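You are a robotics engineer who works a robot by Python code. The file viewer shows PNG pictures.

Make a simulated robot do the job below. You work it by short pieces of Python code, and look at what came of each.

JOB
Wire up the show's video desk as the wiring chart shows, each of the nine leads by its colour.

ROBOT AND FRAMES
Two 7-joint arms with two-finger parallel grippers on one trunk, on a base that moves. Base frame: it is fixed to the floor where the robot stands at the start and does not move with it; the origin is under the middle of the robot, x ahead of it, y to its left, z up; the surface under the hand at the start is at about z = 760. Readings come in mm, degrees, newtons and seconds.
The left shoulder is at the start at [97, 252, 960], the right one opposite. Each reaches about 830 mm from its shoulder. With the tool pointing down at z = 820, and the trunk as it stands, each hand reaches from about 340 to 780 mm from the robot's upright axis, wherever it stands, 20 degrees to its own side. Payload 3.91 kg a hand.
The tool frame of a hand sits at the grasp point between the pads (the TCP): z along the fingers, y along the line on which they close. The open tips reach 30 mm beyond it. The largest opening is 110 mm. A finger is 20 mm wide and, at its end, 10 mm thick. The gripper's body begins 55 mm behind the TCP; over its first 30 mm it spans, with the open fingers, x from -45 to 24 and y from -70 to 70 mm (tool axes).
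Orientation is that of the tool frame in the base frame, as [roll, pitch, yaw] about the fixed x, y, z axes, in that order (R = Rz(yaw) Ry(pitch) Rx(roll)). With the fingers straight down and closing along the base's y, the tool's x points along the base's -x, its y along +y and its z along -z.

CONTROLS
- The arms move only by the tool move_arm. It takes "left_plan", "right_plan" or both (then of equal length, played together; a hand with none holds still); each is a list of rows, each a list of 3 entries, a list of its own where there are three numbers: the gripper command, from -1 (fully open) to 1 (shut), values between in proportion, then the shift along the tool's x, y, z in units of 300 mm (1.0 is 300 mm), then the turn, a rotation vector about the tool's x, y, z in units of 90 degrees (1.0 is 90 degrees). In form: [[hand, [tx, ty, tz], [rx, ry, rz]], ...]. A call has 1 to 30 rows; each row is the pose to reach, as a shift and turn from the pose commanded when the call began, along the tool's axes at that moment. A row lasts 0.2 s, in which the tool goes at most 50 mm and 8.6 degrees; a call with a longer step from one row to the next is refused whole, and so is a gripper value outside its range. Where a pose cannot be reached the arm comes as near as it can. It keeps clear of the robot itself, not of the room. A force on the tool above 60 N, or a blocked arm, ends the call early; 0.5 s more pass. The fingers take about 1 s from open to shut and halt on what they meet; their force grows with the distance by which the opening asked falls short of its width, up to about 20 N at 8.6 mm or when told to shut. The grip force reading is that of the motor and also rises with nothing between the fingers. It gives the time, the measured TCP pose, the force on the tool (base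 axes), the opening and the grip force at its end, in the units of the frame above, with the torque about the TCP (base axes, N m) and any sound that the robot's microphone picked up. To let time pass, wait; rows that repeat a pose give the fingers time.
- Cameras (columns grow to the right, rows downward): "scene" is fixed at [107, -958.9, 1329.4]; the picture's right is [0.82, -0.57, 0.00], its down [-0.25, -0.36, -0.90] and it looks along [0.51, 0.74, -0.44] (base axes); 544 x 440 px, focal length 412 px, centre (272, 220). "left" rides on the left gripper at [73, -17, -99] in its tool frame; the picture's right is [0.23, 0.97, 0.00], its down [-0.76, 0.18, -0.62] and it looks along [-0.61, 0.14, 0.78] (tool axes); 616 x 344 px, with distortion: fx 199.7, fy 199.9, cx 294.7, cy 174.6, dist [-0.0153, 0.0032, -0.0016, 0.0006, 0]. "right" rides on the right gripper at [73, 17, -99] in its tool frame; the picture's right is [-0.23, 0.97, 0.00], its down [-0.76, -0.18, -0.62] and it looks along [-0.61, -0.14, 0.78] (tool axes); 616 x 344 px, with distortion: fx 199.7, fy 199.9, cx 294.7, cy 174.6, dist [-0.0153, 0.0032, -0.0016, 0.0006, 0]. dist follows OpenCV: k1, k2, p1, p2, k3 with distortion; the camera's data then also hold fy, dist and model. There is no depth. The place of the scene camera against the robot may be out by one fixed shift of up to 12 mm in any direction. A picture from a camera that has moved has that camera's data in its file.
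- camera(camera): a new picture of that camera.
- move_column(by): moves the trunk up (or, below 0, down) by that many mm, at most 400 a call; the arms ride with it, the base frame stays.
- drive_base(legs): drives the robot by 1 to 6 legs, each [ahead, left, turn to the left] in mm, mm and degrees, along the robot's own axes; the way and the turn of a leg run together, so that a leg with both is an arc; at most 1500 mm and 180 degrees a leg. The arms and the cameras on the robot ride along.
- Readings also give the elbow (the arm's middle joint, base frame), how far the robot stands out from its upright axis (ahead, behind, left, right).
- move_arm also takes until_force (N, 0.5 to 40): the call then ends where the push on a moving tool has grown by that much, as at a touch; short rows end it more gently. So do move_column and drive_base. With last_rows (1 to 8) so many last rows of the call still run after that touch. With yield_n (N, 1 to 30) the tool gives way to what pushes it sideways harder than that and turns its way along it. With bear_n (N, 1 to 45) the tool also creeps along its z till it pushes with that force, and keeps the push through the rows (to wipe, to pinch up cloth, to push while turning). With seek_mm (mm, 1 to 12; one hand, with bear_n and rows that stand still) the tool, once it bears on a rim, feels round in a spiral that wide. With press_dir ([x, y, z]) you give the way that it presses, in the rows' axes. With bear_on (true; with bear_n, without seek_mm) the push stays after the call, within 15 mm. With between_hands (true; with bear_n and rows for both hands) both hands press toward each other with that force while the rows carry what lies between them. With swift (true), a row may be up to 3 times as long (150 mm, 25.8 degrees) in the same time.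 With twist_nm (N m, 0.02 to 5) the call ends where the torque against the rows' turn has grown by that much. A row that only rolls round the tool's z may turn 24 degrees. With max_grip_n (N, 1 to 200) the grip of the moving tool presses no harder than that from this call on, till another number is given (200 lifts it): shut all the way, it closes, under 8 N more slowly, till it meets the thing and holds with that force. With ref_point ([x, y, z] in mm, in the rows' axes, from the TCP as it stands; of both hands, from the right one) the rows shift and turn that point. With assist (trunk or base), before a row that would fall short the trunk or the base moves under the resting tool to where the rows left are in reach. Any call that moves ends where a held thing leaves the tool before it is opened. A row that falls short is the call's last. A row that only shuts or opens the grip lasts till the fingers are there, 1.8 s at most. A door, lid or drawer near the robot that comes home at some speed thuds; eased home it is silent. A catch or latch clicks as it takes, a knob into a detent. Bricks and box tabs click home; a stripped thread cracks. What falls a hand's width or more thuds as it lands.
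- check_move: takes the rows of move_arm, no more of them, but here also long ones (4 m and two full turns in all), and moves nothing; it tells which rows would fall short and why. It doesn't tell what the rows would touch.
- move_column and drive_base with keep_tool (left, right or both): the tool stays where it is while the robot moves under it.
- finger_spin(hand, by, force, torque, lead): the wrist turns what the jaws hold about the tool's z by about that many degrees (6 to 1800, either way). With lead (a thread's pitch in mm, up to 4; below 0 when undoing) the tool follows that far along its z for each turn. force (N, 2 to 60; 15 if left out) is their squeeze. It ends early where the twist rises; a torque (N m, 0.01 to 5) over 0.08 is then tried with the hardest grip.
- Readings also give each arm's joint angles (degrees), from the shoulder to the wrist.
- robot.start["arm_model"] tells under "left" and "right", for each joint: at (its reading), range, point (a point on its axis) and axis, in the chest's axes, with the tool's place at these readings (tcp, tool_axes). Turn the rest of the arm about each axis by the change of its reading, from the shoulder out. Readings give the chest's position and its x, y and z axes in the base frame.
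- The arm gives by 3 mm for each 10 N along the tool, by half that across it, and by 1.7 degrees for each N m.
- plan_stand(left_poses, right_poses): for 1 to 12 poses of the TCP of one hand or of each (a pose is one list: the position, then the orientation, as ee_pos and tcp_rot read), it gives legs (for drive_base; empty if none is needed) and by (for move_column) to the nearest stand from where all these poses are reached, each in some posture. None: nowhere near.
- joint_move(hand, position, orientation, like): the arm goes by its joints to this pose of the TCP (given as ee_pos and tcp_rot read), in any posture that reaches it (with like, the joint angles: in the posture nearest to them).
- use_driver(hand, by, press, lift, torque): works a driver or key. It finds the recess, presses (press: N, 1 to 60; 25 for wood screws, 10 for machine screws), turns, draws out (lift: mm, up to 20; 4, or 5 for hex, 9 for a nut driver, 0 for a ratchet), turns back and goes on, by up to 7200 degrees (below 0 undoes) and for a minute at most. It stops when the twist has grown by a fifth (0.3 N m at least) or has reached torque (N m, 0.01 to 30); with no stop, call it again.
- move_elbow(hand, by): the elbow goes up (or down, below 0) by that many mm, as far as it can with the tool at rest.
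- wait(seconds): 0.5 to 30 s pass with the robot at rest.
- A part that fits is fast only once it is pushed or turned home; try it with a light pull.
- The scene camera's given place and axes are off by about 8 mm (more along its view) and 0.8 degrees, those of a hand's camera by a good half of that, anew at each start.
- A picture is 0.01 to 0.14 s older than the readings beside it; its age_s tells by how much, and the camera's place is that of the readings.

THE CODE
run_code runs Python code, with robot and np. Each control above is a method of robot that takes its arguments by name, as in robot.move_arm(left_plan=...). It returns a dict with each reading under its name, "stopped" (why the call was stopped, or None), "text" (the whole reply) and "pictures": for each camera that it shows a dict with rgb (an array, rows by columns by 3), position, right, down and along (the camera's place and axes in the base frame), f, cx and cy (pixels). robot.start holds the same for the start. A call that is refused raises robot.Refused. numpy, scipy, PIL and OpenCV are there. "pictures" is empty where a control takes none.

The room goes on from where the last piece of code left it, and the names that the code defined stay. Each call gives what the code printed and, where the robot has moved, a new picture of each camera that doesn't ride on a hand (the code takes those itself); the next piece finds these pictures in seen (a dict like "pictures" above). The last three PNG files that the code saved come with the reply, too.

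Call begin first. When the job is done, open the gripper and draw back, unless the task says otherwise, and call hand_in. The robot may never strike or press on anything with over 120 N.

Request:
begin()

```text
The code runs in /workdir/runs/start0.
time: 0.0
left_ee_pos: [486.9, 105.1, 1120.1]
left_tcp_rot: [180.0, 0.2, -179.9]
left_ft_force: [0.1, 0.6, 0.0]
left_wrist_torque: [-0.01, 0.0, 0.02]
left_width: 109.8
left_gripper_force: 0.1
left_joint angles: [167.0, 19.9, -85.3, 74.6, 123.4, -115.2, 63.9]
left_elbow: [345.1, 339.8, 1167.4]
right_ee_pos: [391.5, -328.1, 1088.9]
right_tcp_rot: [179.9, -0.1, 179.9]
right_ft_force: [0.0, 0.4, 1.0]
right_wrist_torque: [0.0, 0.01, -0.03]
right_width: 110.0
right_gripper_force: 0.0
right_joint angles: [33.1, 132.4, 37.1, 104.3, 139.4, -101.5, 36.1]
right_elbow: [141.3, -487.0, 1195.8]
trunk travel left (down, up): [-219.0, 296.0]
robot x, y, heading: [-0.2, -0.1, -0.1]
stands out: [537.0, 323.0, 408.0, 567.0]
chest position: [79.2, 0.5, 972.0]
chest axes: [[0.7889, 0.0, -0.6145], [0.0, 1.0, 0.0], [0.6145, 0.0, 0.7889]]
at 0 s; pictures: scene
```

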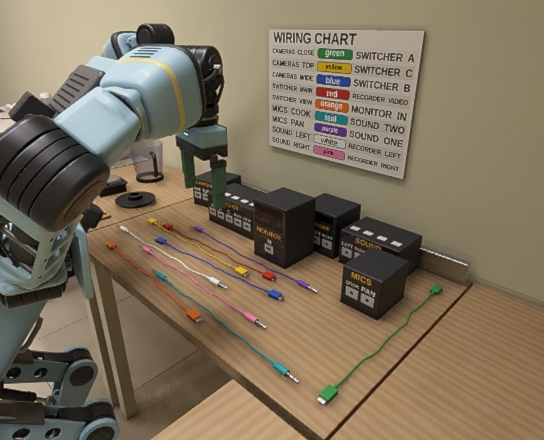

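```python
from PIL import Image
import cv2, json
print(robot.start.keys())
print(robot.start["arm_model"])
def save(p,name,s=2):
    im=Image.fromarray(p['rgb']); im=im.resize((im.width*s,im.height*s),Image.LANCZOS); im.save(name)
for c in ['scene','left','right']:
    r=robot.camera(camera=c)
    p=r['pictures'][c]
    print({k:v for k,v in p.items() if k!='rgb'})
    save(p,c+'.png',3 if c=='scene' else 2)
```

```text
dict_keys(['stopped', 'text', 'time', 'left_ee_pos', 'left_tcp_rot', 'left_ft_force', 'left_wrist_torque', 'left_width', 'left_gripper_force', 'left_joint angles', 'left_elbow', 'right_ee_pos', 'right_tcp_rot', 'right_ft_force', 'right_wrist_torque', 'right_width', 'right_gripper_force', 'right_joint angles', 'right_elbow', 'trunk travel left (down, up)', 'robot x, y, heading', 'stands out', 'chest position', 'chest axes', 'pictures', 'arm_model'])
{'left': {'at': [167.04, 19.94, -85.34, 74.55, 123.38, -115.17, 63.91], 'range': [[-66.0, 170.0], [-23.0, 147.0], [-147.0, 147.0], [2.0, 144.0], [-164.0, 164.0], [-115.0, 115.0], [-172.0, 172.0]], 'point': [[20.0, 182.0, 0.0], [20.0, 252.0, 0.0], [41.1, 286.1, 91.5], [90.1, 337.4, 315.4], [101.5, 274.9, 396.2], [112.6, 105.2, 517.5], [146.4, 105.2, 474.1]], 'axis': [[0.0, -1.0, 0.0], [-0.9745, 0.0, 0.2243], [-0.2109, -0.3411, -0.9161], [0.9775, -0.0763, -0.1966], [-0.0534, 0.8122, -0.5809], [-0.7082, -0.4409, -0.5514], [-0.6144, 0.0002, 0.789]], 'slides': [False, False, False, False, False, False, False], 'tcp': [229.4, 105.2, 367.6], 'tool_axes': [[-0.789, -0.0012, -0.6144], [-0.0008, 1.0, -0.0009], [0.6144, -0.0002, -0.789]]}, 'right': {'at': [33.11, 132.39, 37.12, 104.27, 139.4, -101.53, 36.08], 'range': [[-66.0, 170.0], [-23.0, 147.0], [-147.0, 147.0], [2.0, 144.0], [-164.0, 164.0], [-115.0, 115.0], [-172.0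, 172.0]], 'point': [[20.0, -182.0, 0.0], [20.0, -252.0, 0.0], [-16.8, -325.7, 56.4], [-89.8, -485.6, 212.2], [-48.0, -447.4, 298.0], [56.9, -327.0, 432.7], [90.7, -327.0, 389.3]], 'axis': [[0.0, -1.0, 0.0], [-0.8376, 0.0, -0.5462], [-0.3682, -0.7386, 0.5647], [-0.8272, 0.5376, 0.1637], [0.5021, 0.5763, 0.6448], [0.4638, -0.8088, 0.3616], [0.6148, 0.0, -0.7887]], 'slides': [False, False, False, False, False, False, False], 'tcp': [173.7, -327.0, 282.8], 'tool_axes': [[-0.7887, 0.001, -0.6148], [0.0008, 1.0, 0.0006], [0.6148, 0.0, -0.7887]]}}
{'position': array([ 107. , -958.9, 1329.4]), 'right': array([ 0.8248, -0.5655,  0.    ]), 'down': array([-0.2465, -0.3596, -0.9   ]), 'along': array([ 0.5089,  0.7422, -0.436 ]), 'f': 411.8, 'cx': 272.0, 'cy': 220.0, 'age_s': 0.108}
{'position': array([ 414.3,   88.5, 1220.2]), 'right': array([-0.229 ,  0.9735,  0.0013]), 'down': array([0.7633, 0.1788, 0.6208]), 'along': array([ 0.604 ,  0.1432, -0.784 ]), 'f': 199.7, 'cx': 294.7, 'cy': 174.6, 'fy': 199.9, 'dist': array([-0.0153,  0.0032, -0.0016,  0.0006,  0.    ]), 'model': 'radial', 'age_s': 0.047}
{'position': array([ 319.3, -310.4, 1187.2]), 'right': array([ 0.2289,  0.9734, -0.0011]), 'down': array([ 0.7619, -0.1785,  0.6226]), 'along': array([ 0.6059, -0.1433, -0.7825]), 'f': 199.7, 'cx': 294.7, 'cy': 174.6, 'fy': 199.9, 'dist': array([-0.0153,  0.0032, -0.0016,  0.0006,  0.    ]), 'model': 'radial', 'age_s': 0.028}
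at 0 s; pictures: scene.png, left.png, right.png
```

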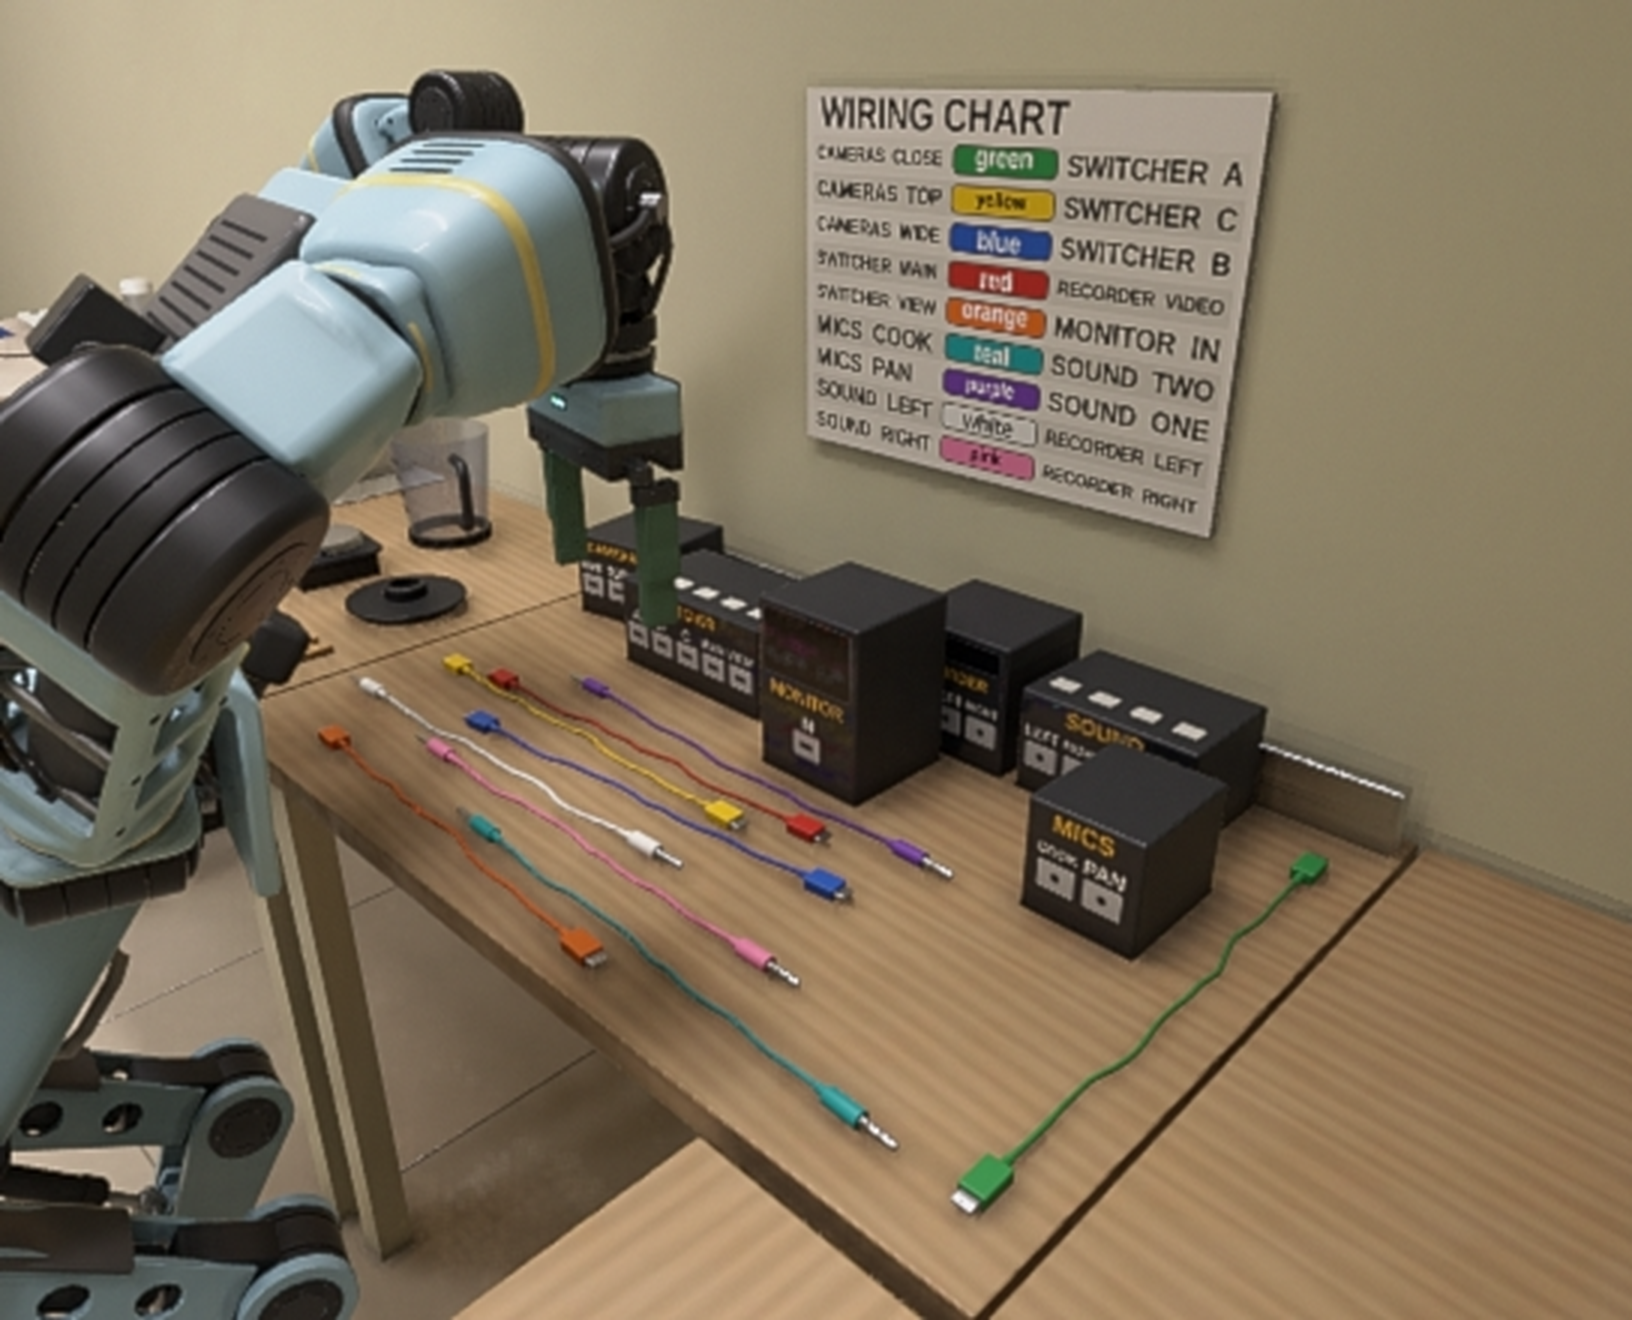

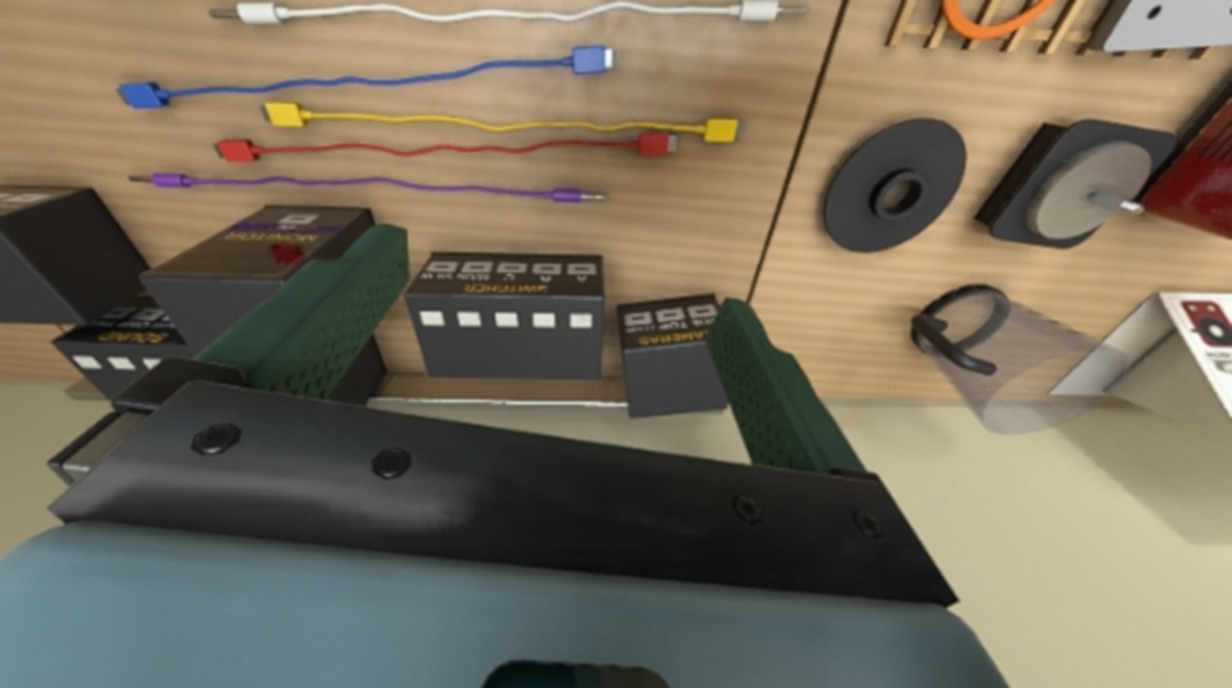

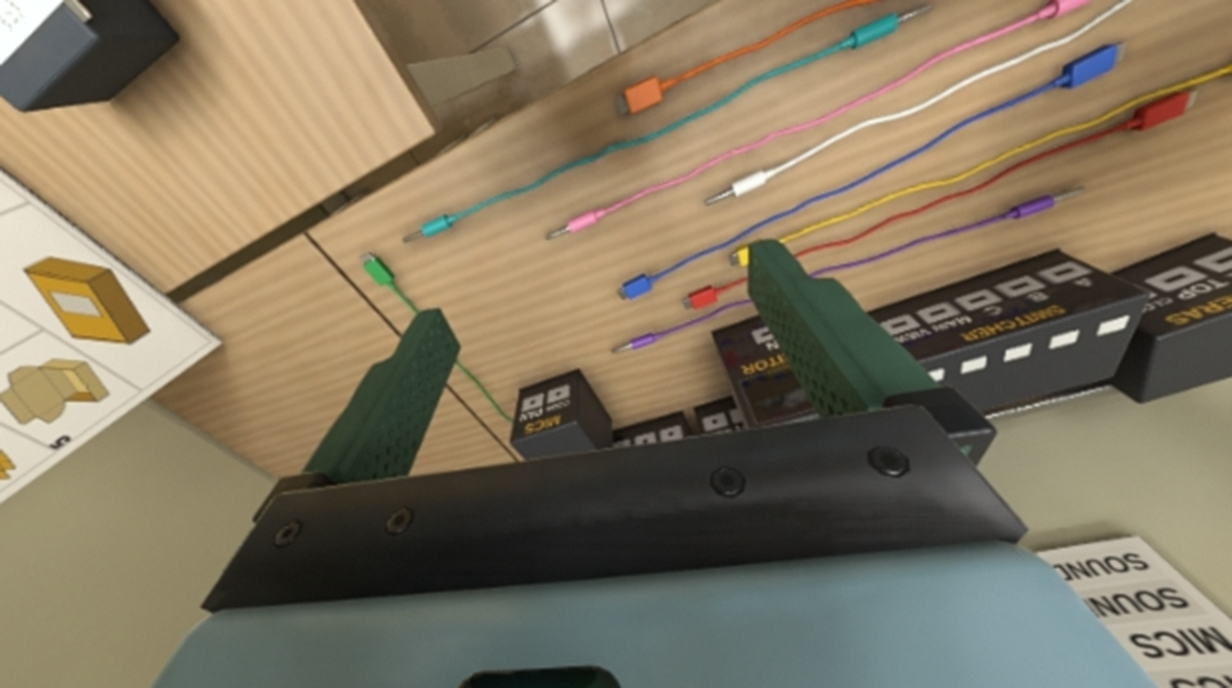

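```python
from scipy.spatial.transform import Rotation as Rot
import time
def cam(c):
    return robot.camera(camera=c)['pictures'][c]
def camRK(p):
    R=np.array([p['right'],p['down'],p['along']],float)
    U,S,Vt=np.linalg.svd(R); R=U@Vt
    K=np.array([[p['f'],0,p['cx']],[0,p.get('fy',p['f']),p['cy']],[0,0,1.]])
    d=np.array(p.get('dist',np.zeros(5)),float)
    return R,K,d
def proj(p,P):
    R,K,d=camRK(p); P=np.asarray(P,float); sh=P.shape[:-1]
    Q=(P.reshape(-1,3)-p['position'])@R.T
    z=np.where(Q[:,2]>1e-3,Q[:,2],1e-3)
    x=Q[:,0]/z;y=Q[:,1]/z;r2=np.minimum(x*x+y*y,6)
    k=1+d[0]*r2+d[1]*r2*r2+d[4]*r2**3
    xd=x*k+2*d[2]*x*y+d[3]*(r2+2*x*x); yd=y*k+d[2]*(r2+2*y*y)+2*d[3]*x*y
    return np.stack([K[0,0]*xd+K[0,2],K[1,1]*yd+K[1,2]],-1).reshape(sh+(2,))
def ray(p,uv):
    R,K,d=camRK(p)
    n=cv2.undistortPoints(np.array(uv,float).reshape(-1,1,2),K,d).reshape(-1,2)
    v=np.c_[n,np.ones(len(n))]@R
    v/=np.linalg.norm(v,axis=1)[:,None]
    return v[0] if np.ndim(uv)==1 else v
def onz(p,uv,z=760):
    v=ray(p,uv); o=np.array(p['position'])
    t=(z-o[2])/v[...,2]
    return o+v*np.asarray(t)[...,None]
def tri(obs):
    A=np.zeros((3,3));b=np.zeros(3)
    for p,uv in obs:
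        v=ray(p,uv);M=np.eye(3)-np.outer(v,v);A+=M;b+=M@p['position']
    X=np.linalg.solve(A,b)
    return X,[np.round(proj(p,X)-uv,1) for p,uv in obs]
def topmap(p,x0,x1,y0,y1,z=760,s=1.0,grid=50):
    xs=np.arange(x1,x0,-1/s);ys=np.arange(y1,y0,-1/s)
    X,Y=np.meshgrid(xs,ys,indexing='ij')
    uv=proj(p,np.stack([X,Y,np.full_like(X,z)],-1)).astype(np.float32)
    im=cv2.remap(p['rgb'],uv[...,0],uv[...,1],cv2.INTER_CUBIC)
    im=np.ascontiguousarray(im)
    if grid:
        ov=im.copy()
        for x in np.arange(np.ceil(x0/grid)*grid,x1,grid):
            r=int(round((x1-x)*s)); cv2.line(ov,(0,r),(im.shape[1],r),(255,255,255),1)
        for y in np.arange(np.ceil(y0/grid)*grid,y1,grid):
            c=int(round((y1-y)*s)); cv2.line(ov,(c,0),(c,im.shape[0]),(255,255,255),1)
        im=cv2.addWeighted(im,0.75,ov,0.25,0)
        for x in np.arange(np.ceil(x0/grid)*grid,x1,grid):
            r=int(round((x1-x)*s)); cv2.putText(im,str(int(x)),(2,r-2),0,0.4,(255,255,0),1)
        for y in np.arange(np.ceil(y0/grid)*grid,y1,grid):
            c=int(round((y1-y)*s)); cv2.putText(im,str(int(y)),(c+1,10),0,0.4,(255,255,0),1)
    return im
def sv(im,name): Image.fromarray(im).save(name)
P0={c:cam(c) for c in ['scene','left','right']}
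for c in P0:
    sv(topmap(P0[c],200,1000,-750,550,s=1.2),'top_'+c+'.png')
```

```text
at 0 s; pictures: top_scene.png, top_left.png, top_right.png
```

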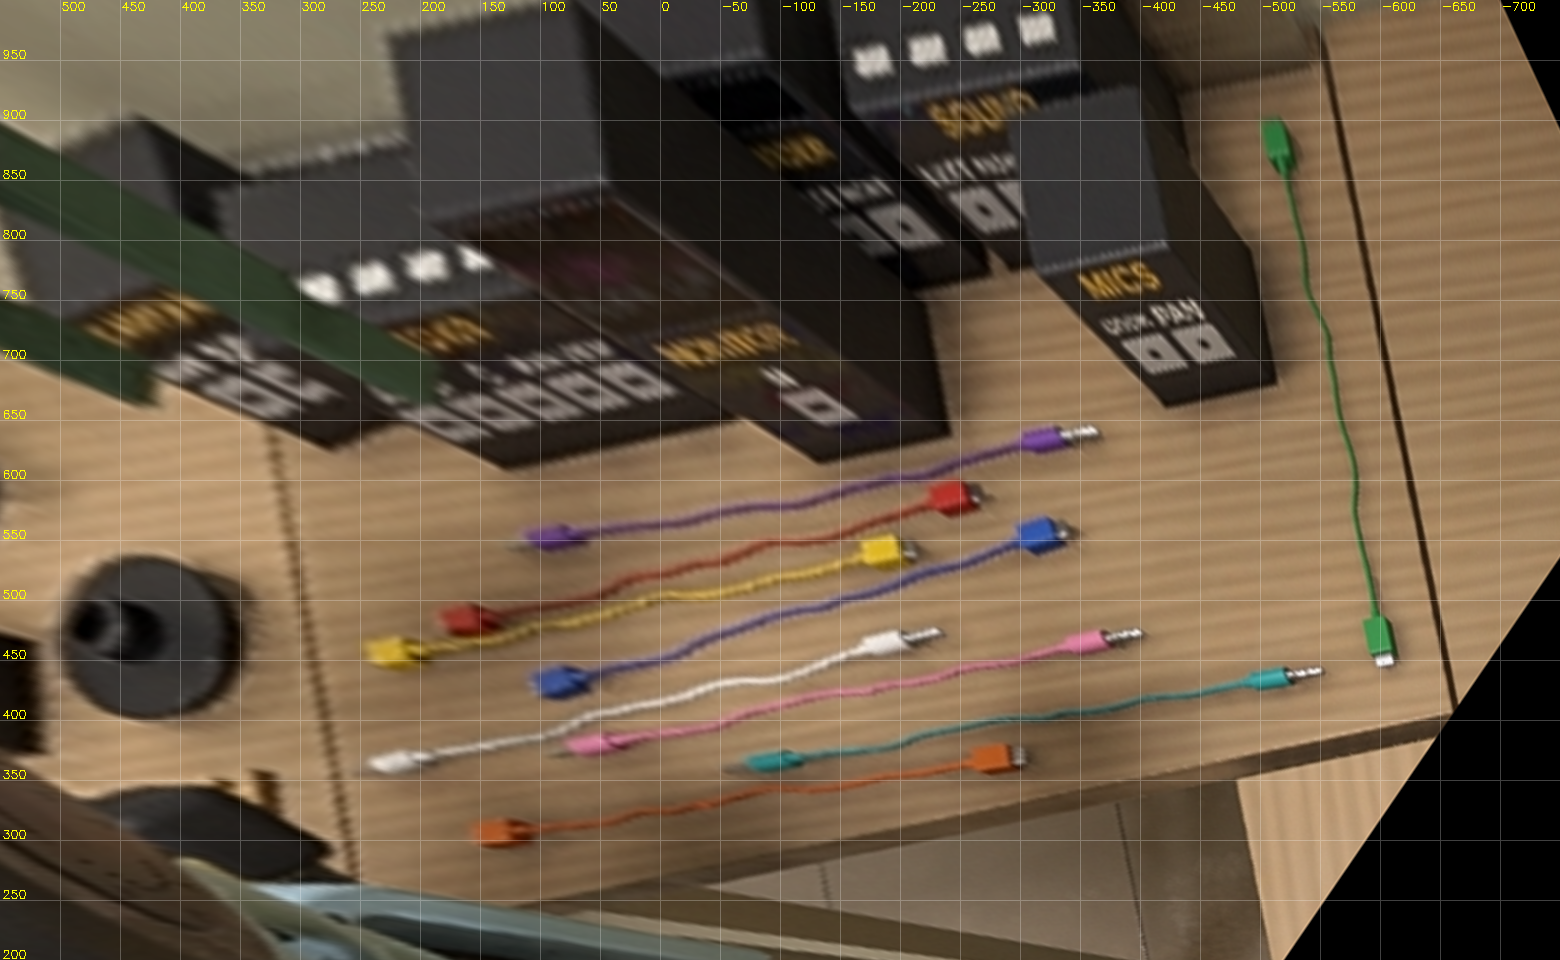

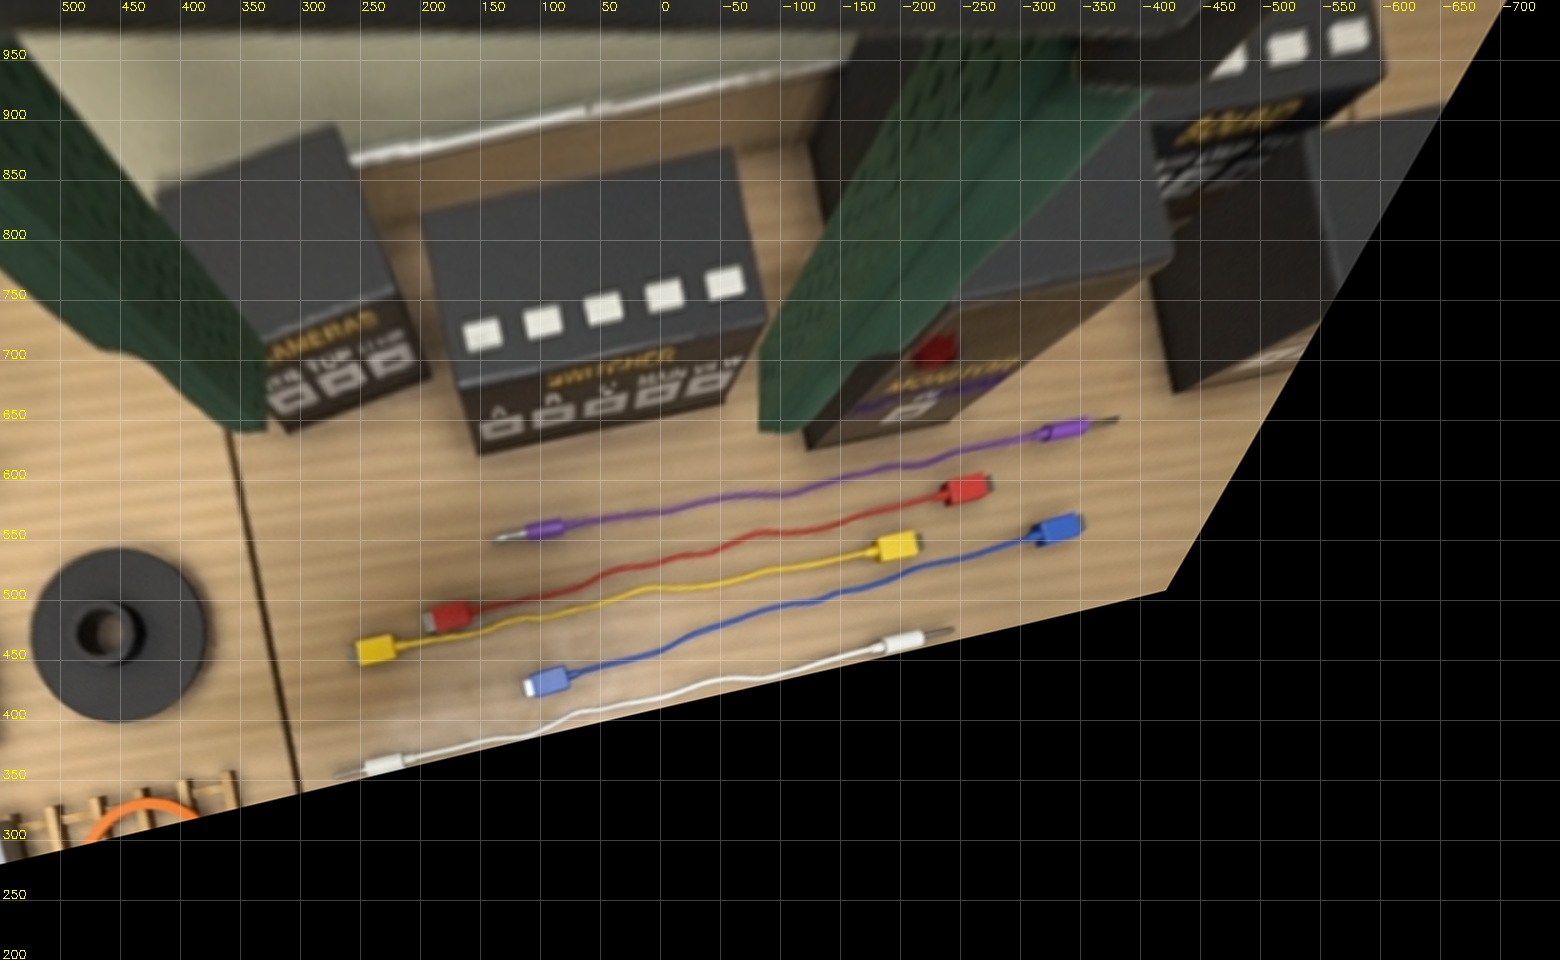

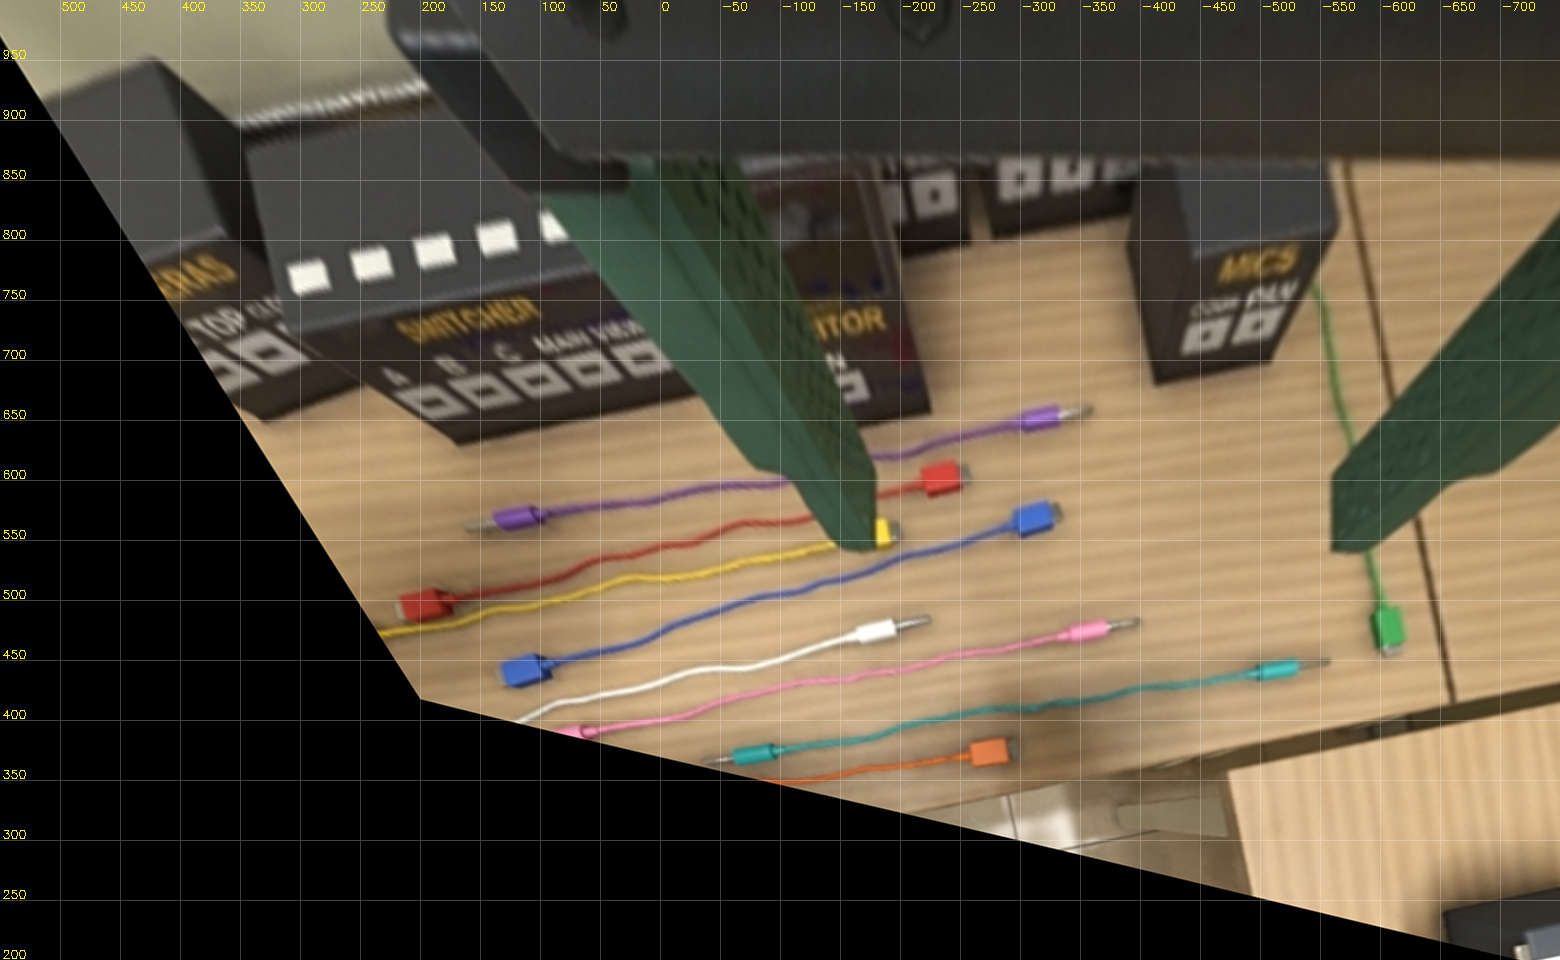

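```python
ST={'r':robot.start}
GR={'left':-1.0,'right':-1.0}
def RT(h,t,roll=0):
    h,t=np.radians([h,t])
    z=np.array([np.sin(t)*np.cos(h),np.sin(t)*np.sin(h),-np.cos(t)]);y=np.array([-np.sin(h),np.cos(h),0]);x=np.cross(y,z)
    R=np.c_[x,y,z]
    if roll: R=Rot.from_rotvec(np.radians(roll)*np.array([np.cos(h),np.sin(h),0])).as_matrix()@R
    return R
def rpy(R): return Rot.from_matrix(R).as_euler('xyz',degrees=True)
def upd(r):
    if 'left_ee_pos' in r: ST['r']=r
    return r
def pose(hand,r=None):
    r=r or ST['r']
    return np.array(r[hand+'_ee_pos'],float),Rot.from_euler('xyz',r[hand+'_tcp_rot'],degrees=True).as_matrix()
def row(p0,R0,p,R,g):
    return [float(g),(R0.T@(p-p0)/300).tolist(),(Rot.from_matrix(R0.T@R).as_rotvec(degrees=True)/90).tolist()]
def chk(hand,p,R):
    p0,R0=pose(hand)
    r=robot.check_move(**{hand+'_plan':[row(p0,R0,np.array(p,float),R,GR[hand])]})
    return r
r=robot.camera(camera='left'); print(r.keys()); print(r['text'])
r=chk('left',[520,100,920],RT(11,30)); print(r)
r=chk('right',[560,-300,920],RT(11,30)); print(r)
```

```text
dict_keys(['stopped', 'text', 'taken', 'pictures'])
taken
{'stopped': None, 'text': 'every row is in reach', 'every row is in reach': '', 'pictures': {}}
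{'stopped': None, 'text': 'every row is in reach', 'every row is in reach': '', 'pictures': {}}
at 0 s; pictures: scene
```

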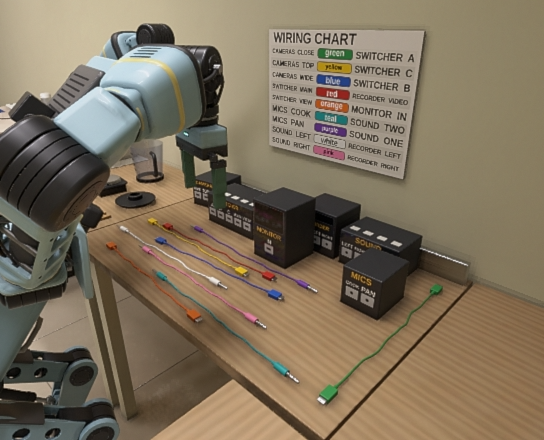

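```python
from scipy.spatial.transform import Slerp
def brief(r,hands=('left','right')):
    s='t=%s stopped=%s'%(r.get('time'),r.get('stopped'))
    for h in hands:
        s+='\n %s p=%s rpy=%s F=%s T=%s w=%s gf=%s q=%s'%(h,r[h+'_ee_pos'],r[h+'_tcp_rot'],r[h+'_ft_force'],r[h+'_wrist_torque'],r[h+'_width'],r[h+'_gripper_force'],r[h+'_joint angles'])
    known=set(robot.start.keys())
    ex={k:v for k,v in r.items() if k not in known}
    if ex: s+='\n extra: '+str(ex)
    print(s)
def interp(p0,R0,p1,R1,step=35,ang=7):
    d=np.linalg.norm(p1-p0); rv=Rot.from_matrix(R0.T@R1).as_rotvec(); a=np.degrees(np.linalg.norm(rv))
    n=max(1,int(np.ceil(max(d/step,a/ang))))
    return [(p0+(p1-p0)*k/n,R0@Rot.from_rotvec(rv*k/n).as_matrix()) for k in range(1,n+1)]
def path(hand,wps,step=35,ang=7):
    p,R=pose(hand); out=[]
    for (p1,R1) in wps:
        p1=np.array(p1,float) if p1 is not None else p; R1=R if R1 is None else R1
        out+=interp(p,R,p1,R1,step,ang); p,R=p1,R1
    return out
def run(hand,pts,g=None,quiet=False,**kw):
    if g is not None: GR[hand]=g
    r=None
    for i in range(0,len(pts),30):
        p0,R0=pose(hand)
        rows=[row(p0,R0,p,R,GR[hand]) for p,R in pts[i:i+30]]
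        r=upd(robot.move_arm(**{hand+'_plan':rows},**kw))
        if r['stopped']: break
    if not quiet or r['stopped']: brief(r,(hand,))
    return r
def go(hand,p=None,R=None,g=None,step=35,ang=7,quiet=False,**kw):
    return run(hand,path(hand,[(p,R)],step,ang),g,quiet,**kw)
VIEWS=[]
def shot(hand,name=None,s=2,keep=True):
    p=cam(hand); p['hand']=hand; p['tp'],p['tR']=pose(hand); p['w']=ST['r'][hand+'_width']
    if keep: VIEWS.append(p); p['id']=len(VIEWS)-1
    if name:
        im=Image.fromarray(p['rgb'][::-1,::-1]); im.resize((im.width*s,im.height*s),Image.LANCZOS).save(name)
    return p
r=go('left',[560,170,900],RT(11,25))
print(r['text'])
r=go('right',[620,-330,900],RT(11,25))
a=shot('left','l.png');b=shot('right','r.png')
```

```text
t=1.9 stopped=None
 left p=[559.3, 170.9, 902.1] rpy=[180.0, 24.8, -169.2] F=[1.1, -0.2, -0.2] T=[0.02, 0.01, 0.01] w=109.8 gf=0.0 q=[148.8, 38.8, -95.3, 110.8, 83.3, -88.4, 82.4]
 extra: {"left joints allow a turn about the tool's z of": [250.0, -90.0]}
time: 1.9
left_ee_pos: [559.3, 170.9, 902.1]
left_tcp_rot: [180.0, 24.8, -169.2]
left_ft_force: [1.1, -0.2, -0.2]
left_wrist_torque: [0.02, 0.01, 0.01]
left_width: 109.8
left_gripper_force: 0.0
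left_joint angles: [148.8, 38.8, -95.3, 110.8, 83.3, -88.4, 82.4]
left_elbow: [357.3, 436.0, 1055.6]
right_ee_pos: [391.4, -328.3, 1089.0]
right_tcp_rot: [179.9, -0.1, 179.9]
right_ft_force: [-0.1, 0.4, 1.3]
right_wrist_torque: [0.01, 0.01, -0.04]
right_width: 110.0
right_gripper_force: 0.1
right_joint angles: [33.1, 132.4, 37.1, 104.2, 139.4, -101.5, 36.1]
right_elbow: [141.3, -487.0, 1195.8]
left joints allow a turn about the tool's z of: [250.0, -90.0]
trunk travel left (down, up): [-219.0, 296.0]
robot x, y, heading: [-0.2, -0.1, -0.1]
stands out: [592.0, 323.0, 502.0, 567.0]
chest position: [79.2, 0.4, 971.8]
chest axes: [[0.7888, 0.0001, -0.6146], [0.0, 1.0, 0.0001], [0.6146, -0.0001, 0.7888]]
t=4.2 stopped=None
 right p=[621.9, -329.1, 901.4] rpy=[-179.8, 25.1, -168.7] F=[-0.4, -0.6, -0.4] T=[-0.03, -0.01, 0.03] w=110.0 gf=0.1 q=[-1.4, 134.4, 36.3, 96.9, 111.6, -52.4, 24.4]
 extra: {"right joints allow a turn about the tool's z of": [150.0, -200.0]}
at 4 s; pictures: scene, l.png, r.png
```

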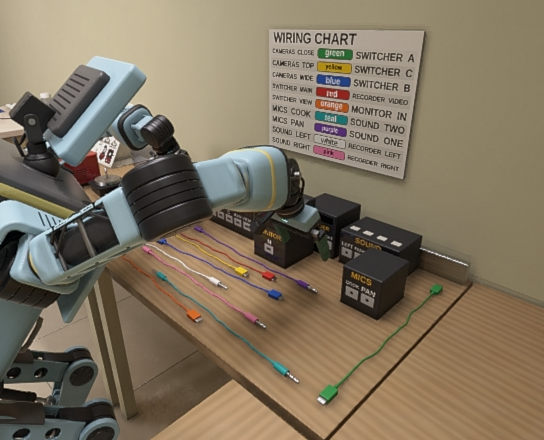

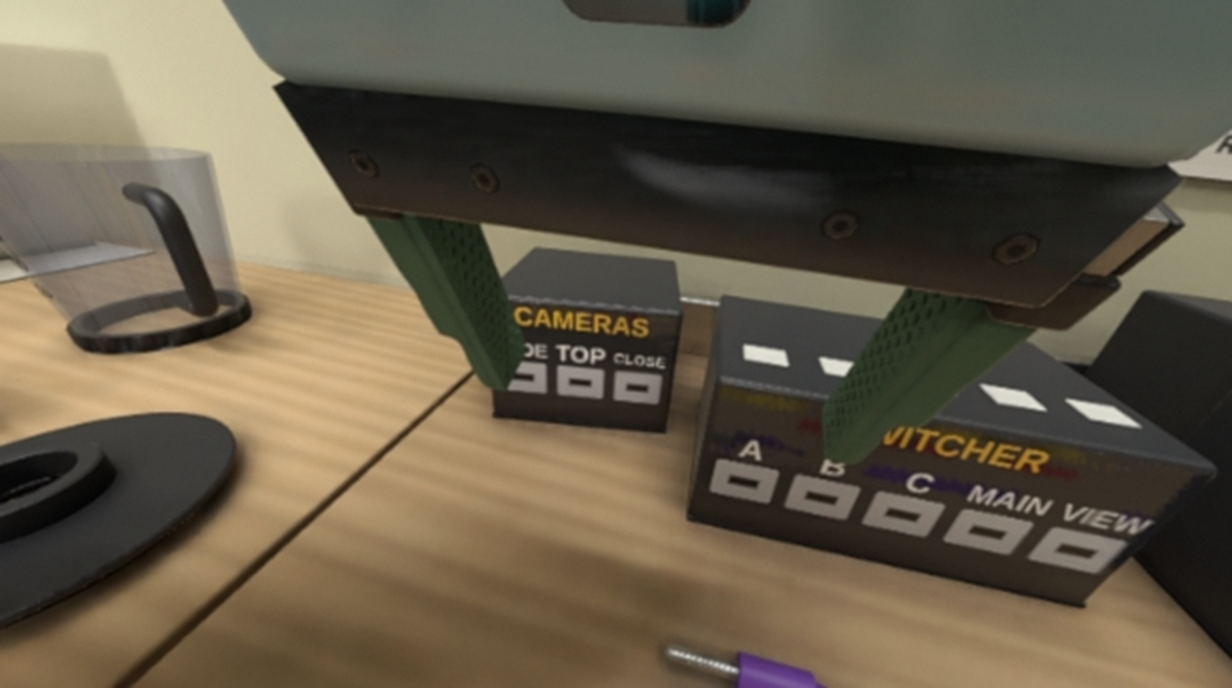

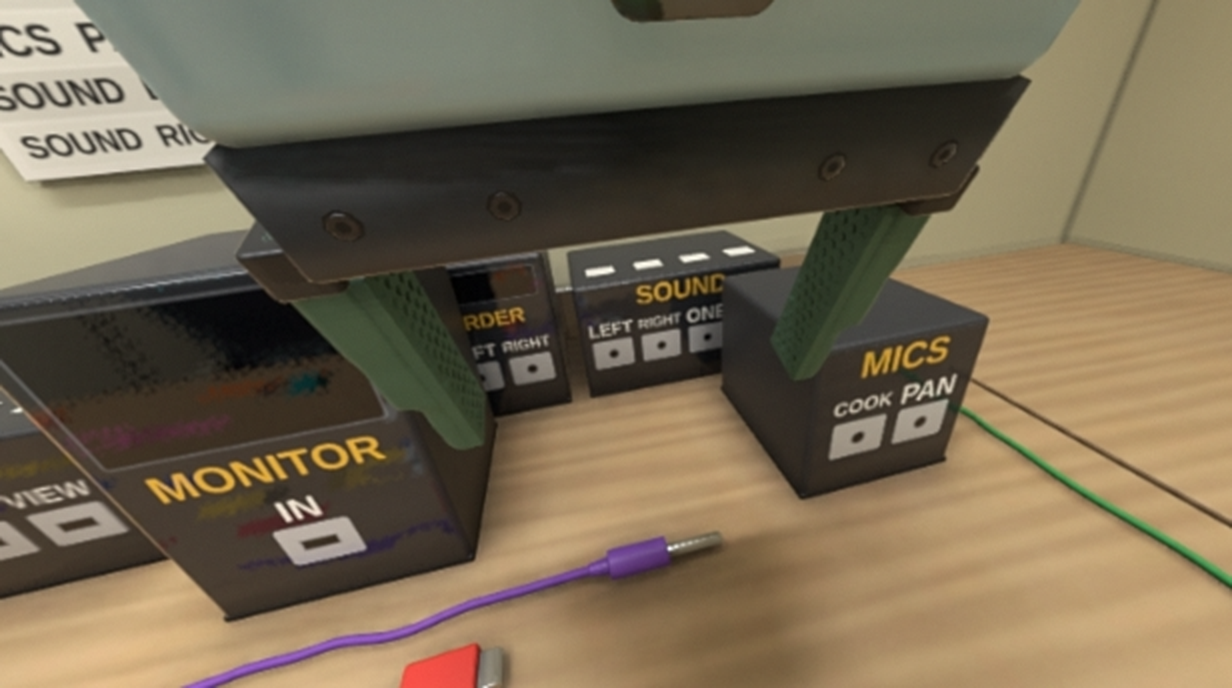

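```python
r=go('right',[620,-300,1010],RT(11,10))
a=shot('right','r1.png')
r=go('right',[700,-250,1010],RT(20,5))
b=shot('right','r2.png')
r=go('right',[730,-370,980],RT(11,0))
c=shot('right','r3.png')
```

```text
t=5.6 stopped=None
 right p=[619.7, -300.5, 1007.4] rpy=[179.8, 9.9, -169.2] F=[-0.8, 0.1, 0.3] T=[0.01, 0.02, 0.01] w=110.0 gf=0.1 q=[-7.3, 143.5, 55.7, 74.0, 121.4, -86.4, 17.6]
 extra: {"right joints allow a turn about the tool's z of": [150.0, -190.0]}
t=6.8 stopped=None
 right p=[650.5, -281.3, 1010.1] rpy=[-180.0, 8.1, -165.9] F=[0.2, 0.4, 0.1] T=[0.0, 0.0, -0.01] w=110.0 gf=0.1 q=[-25.9, 146.6, 85.9, 62.4, 102.5, -101.4, 16.0]
 extra: {'right hand out of reach, approached as far as the arm can': 'row 2 (row 2: joint 2 at its end (1 is at the shoulder); short by 27.0 mm and 3.0 degrees)', "right joints allow a turn about the tool's z of": [150.0, -180.0]}
t=7.3 stopped=None
 right p=[651.7, -284.6, 1008.5] rpy=[-180.0, 8.1, -165.9] F=[-0.3, 0.6, 0.5] T=[-0.03, 0.0, 0.01] w=110.0 gf=0.0 q=[-25.9, 146.6, 85.7, 61.7, 102.5, -101.3, 15.3]
 extra: {'right hand out of reach, approached as far as the arm can': 'row 1 (row 1: joint 2 at its end (1 is at the shoulder); short by 27.0 mm and 2.0 degrees)', "right joints allow a turn about the tool's z of": [150.0, -180.0]}
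at 7 s; pictures: scene, r1.png, r2.png, r3.png
```

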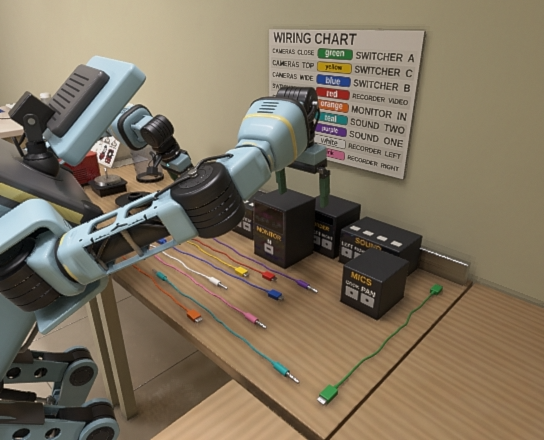

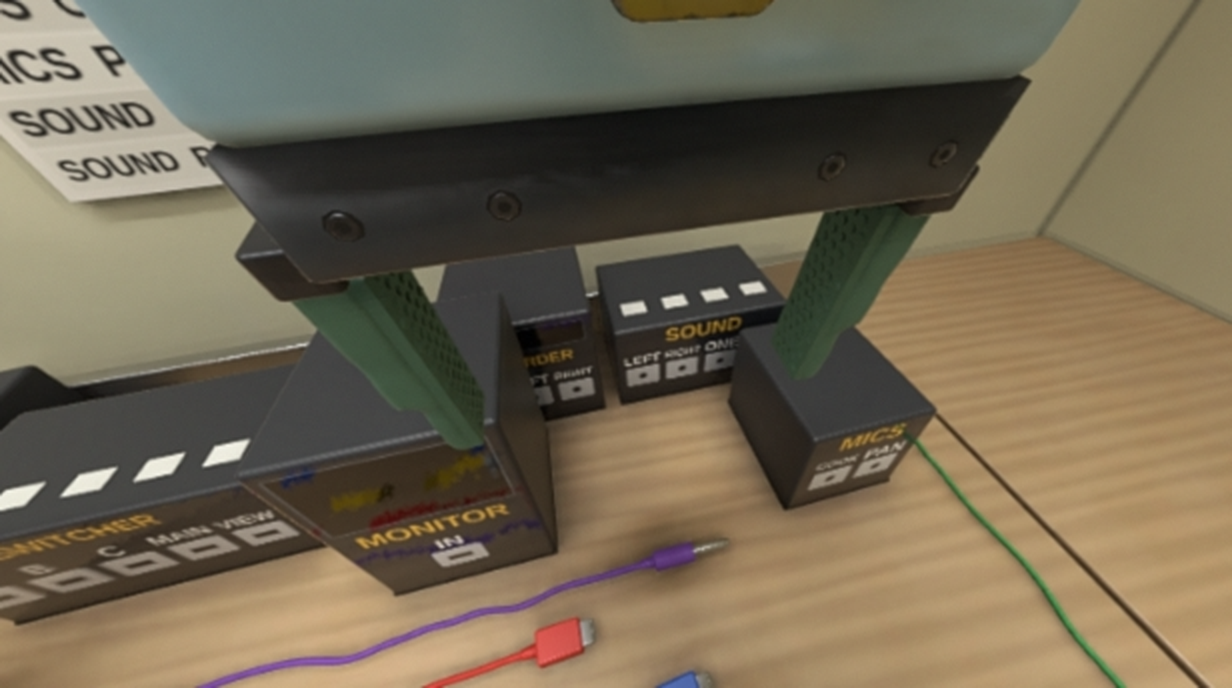

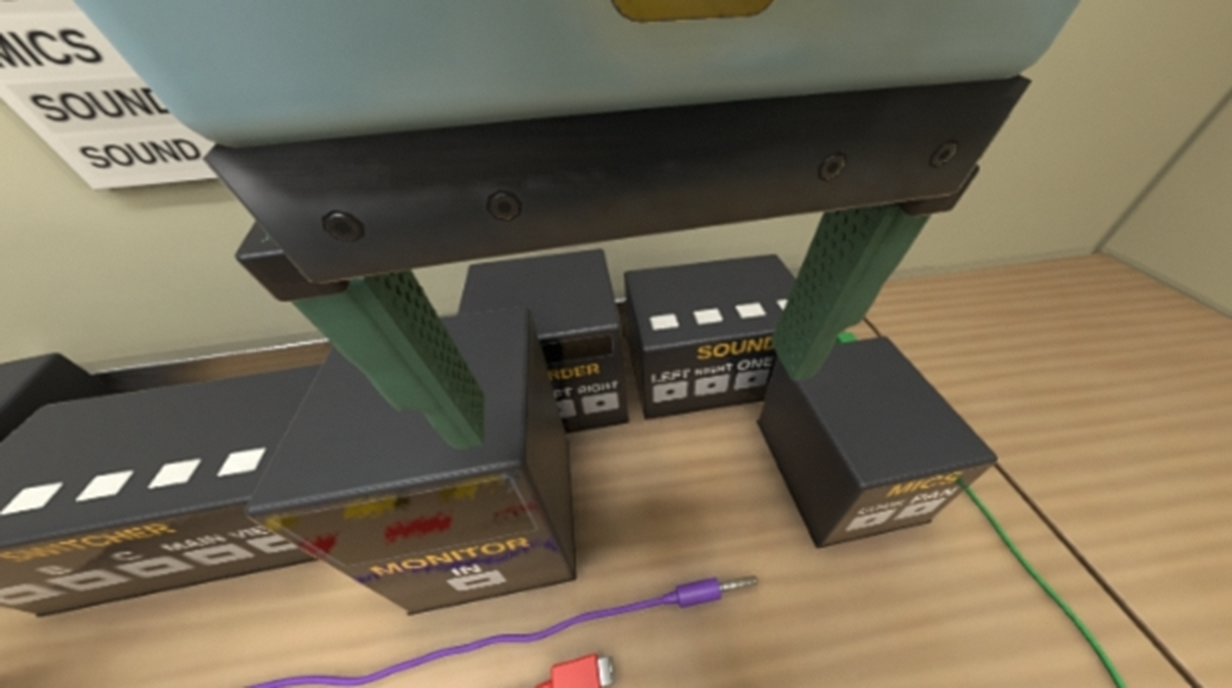

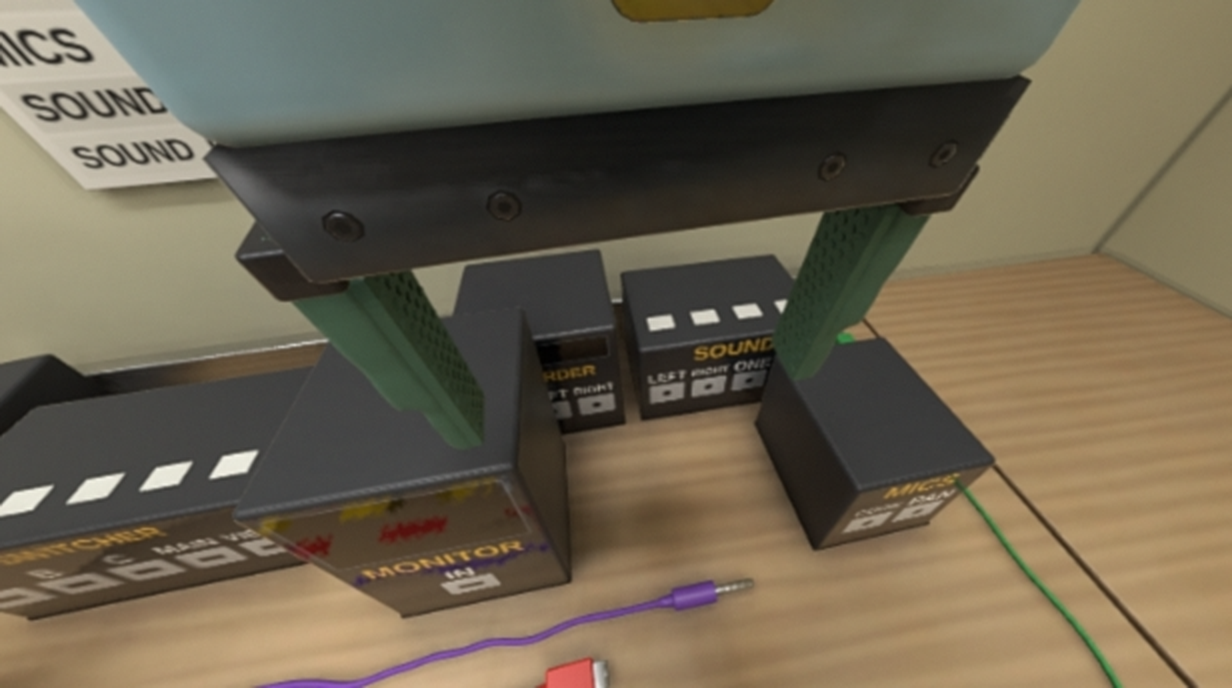

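```python
AM=robot.start['arm_model']
def chest(r=None):
    r=r or ST['r']
    R=np.array(r['chest axes'],float).T; U,S,Vt=np.linalg.svd(R)
    return np.array(r['chest position'],float),U@Vt
def rodr(a,t):
    K=np.array([[0,-a[2],a[1]],[a[2],0,-a[0]],[-a[1],a[0],0]]); return np.eye(3)+np.sin(t)*K+(1-np.cos(t))*K@K
MOD={}
for h in AM:
    m=AM[h]; ax=np.array(m['axis']); ax/=np.linalg.norm(ax,axis=1)[:,None]
    Rt=np.array(m['tool_axes']).T; U,S,Vt=np.linalg.svd(Rt)
    MOD[h]=dict(at=np.array(m['at']),rng=np.array(m['range']),pt=np.array(m['point']),ax=ax,tcp=np.array(m['tcp']),Rt=U@Vt)
def fk(h,q,ch=None,full=False):
    m=MOD[h]; c,Rc=ch or chest()
    R=Rc.copy();t=c.copy();pts=[];axs=[]
    for i in range(7):
        pts.append(R@m['pt'][i]+t);axs.append(R@m['ax'][i])
        Ri=rodr(m['ax'][i],np.radians(q[i]-m['at'][i]))
        t=t+R@(m['pt'][i]-Ri@m['pt'][i]);R=R@Ri
    p=R@m['tcp']+t;Rr=R@m['Rt']
    return (p,Rr,np.array(pts),np.array(axs)) if full else (p,Rr)
for h in ['left','right']:
    p,R,pts,axs=fk(h,ST['r'][h+'_joint angles'],full=True); print(p,rpy(R),pose(h)[0],rpy(pose(h)[1])); print(np.round(pts))
def ik(h,p,R,q0,ch=None,it=80,center=0.0):
    m=MOD[h];q=np.array(q0,float);lo,hi=m['rng'].T;mid=(lo+hi)/2;half=(hi-lo)/2
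    for k in range(it):
        pp,RR,pts,axs=fk(h,q,ch,True)
        e=np.r_[(p-pp)/200,Rot.from_matrix(R@RR.T).as_rotvec()]
        J=np.r_[np.cross(axs,pp-pts).T/200,axs.T]
        w=np.ones(7)
        for _ in range(2):
            Jw=J*w; Ji=Jw.T@np.linalg.inv(Jw@Jw.T+1e-3*np.eye(6))
            dq=w*(Ji@e)
            if center and k<it-8:
                u=(q-mid)/half; g=-center*u**7/half*100
                dq=dq+(np.eye(7)-np.linalg.pinv(J)@J)@g
            bad=((q>=hi)&(dq>0))|((q<=lo)&(dq<0))
            if not bad.any(): break
            w[bad]=0
        n=np.abs(dq).max()
        if n>0.3: dq*=0.3/n
        q=np.clip(q+np.degrees(dq),lo,hi)
        if not center and np.linalg.norm(e)<1e-4: break
    pp,RR=fk(h,q,ch)
    err=np.linalg.norm(p-pp)+200*np.linalg.norm(Rot.from_matrix(R@RR.T).as_rotvec())
    return q,err,np.minimum(q-lo,hi-q).min()
def iks(h,p,R,ch=None,n=12,seed=0):
    rng=np.random.default_rng(seed);lo,hi=MOD[h]['rng'].T;out=[]
    for k in range(n):
        q,e,mg=ik(h,np.array(p,float),R,lo+(hi-lo)*rng.uniform(.1,.9,7),ch,center=0.1)
        if e<1 and not any(np.abs(q-o[0]).max()<15 for o in out):
            pts=fk(h,q,ch,True)[2]; out.append((q,mg,pts[3]))
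    out.sort(key=lambda o:-o[1]); return out
np.set_printoptions(precision=1,suppress=True,linewidth=160)
t0=time.time()
for o in iks('right',[700,-250,1010],RT(20,5)): print(o)
for o in iks('right',[730,-300,810],RT(11,30)): print(o)
print(time.time()-t0)
```

```text
[559.6173483  169.83874619 900.65953647] [ 179.88581446   24.66593869 -169.12340915] [559.9 170.8 900.4] [ 179.8   24.7 -169.2]
[[  96.  181.  959.]
 [  96.  251.  959.]
 [ 169.  314.  987.]
 [ 357.  436. 1056.]
 [ 416.  352. 1067.]
 [ 482.  154. 1073.]
 [ 504.  159. 1023.]]
[ 651.42396502 -285.98699028 1007.49111422] [-179.97165371    8.21335028 -165.93230333] [ 651.7 -284.6 1008.5] [-180.     8.1 -165.9]
[[  96. -183.  959.]
 [  96. -253.  959.]
 [ 171. -308.  996.]
 [ 361. -411. 1087.]
 [ 454. -391. 1127.]
 [ 625. -292. 1196.]
 [ 633. -291. 1141.]]
(array([ 153.5,   13.5, -104.6,   28.5,  109.8, -102.9,   -5. ]), np.float64(12.067969559371576), array([ 397.6, -302.4, 1095.4]))
(array([ 153.4,  -13. ,  104.3,   28.5, -106.3, -103.8,  -34.6]), np.float64(9.967798773149678), array([ 398. , -206.2, 1095.4]))
(array([ 149.8,  -13.4,   88.9,   28.5,  -92. , -107.6,  -35.2]), np.float64(7.412782643034305), array([ 402.9, -204.8, 1083.5]))
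(array([ 137.1,   42.1, -102.8,   75. ,   86.2,  -57.6,   24.8]), np.float64(32.949149539277215), array([ 360.5, -454.4,  995.1]))
(array([ 114.9,   40.3,  -64.6,   75. , -114.4,   75.1, -160. ]), np.float64(11.994184591145569), array([ 363.7, -447.3,  910.7]))
(array([-37.3, 139.2,  67.2,  75. ,  92. , -52.8,  24.9]), np.float64(7.7503465328890115), array([ 360.5, -449.2, 1017.3]))
(array([ -36.9,  139.4,   66.6,   75. ,  -87.6,   52.5, -155.1]), np.float64(7.647259820673213), array([ 360.5, -448.8, 1018.6]))
(array([151.3, -21.9, 129.1,  75. , -91.6, -53.1, -65.1]), np.float64(1.0934227965075891), array([ 395.2, -150.4, 1068.4]))
(array([  93.4,   11.1,   -3.6,   75. , -162.7,  100.5,  172. ]), np.float64(5.684341886080802e-14), array([ 382.9, -314.9,  799. ]))
2.786088228225708
at 7 s; pictures: none, as the robot has not moved
```

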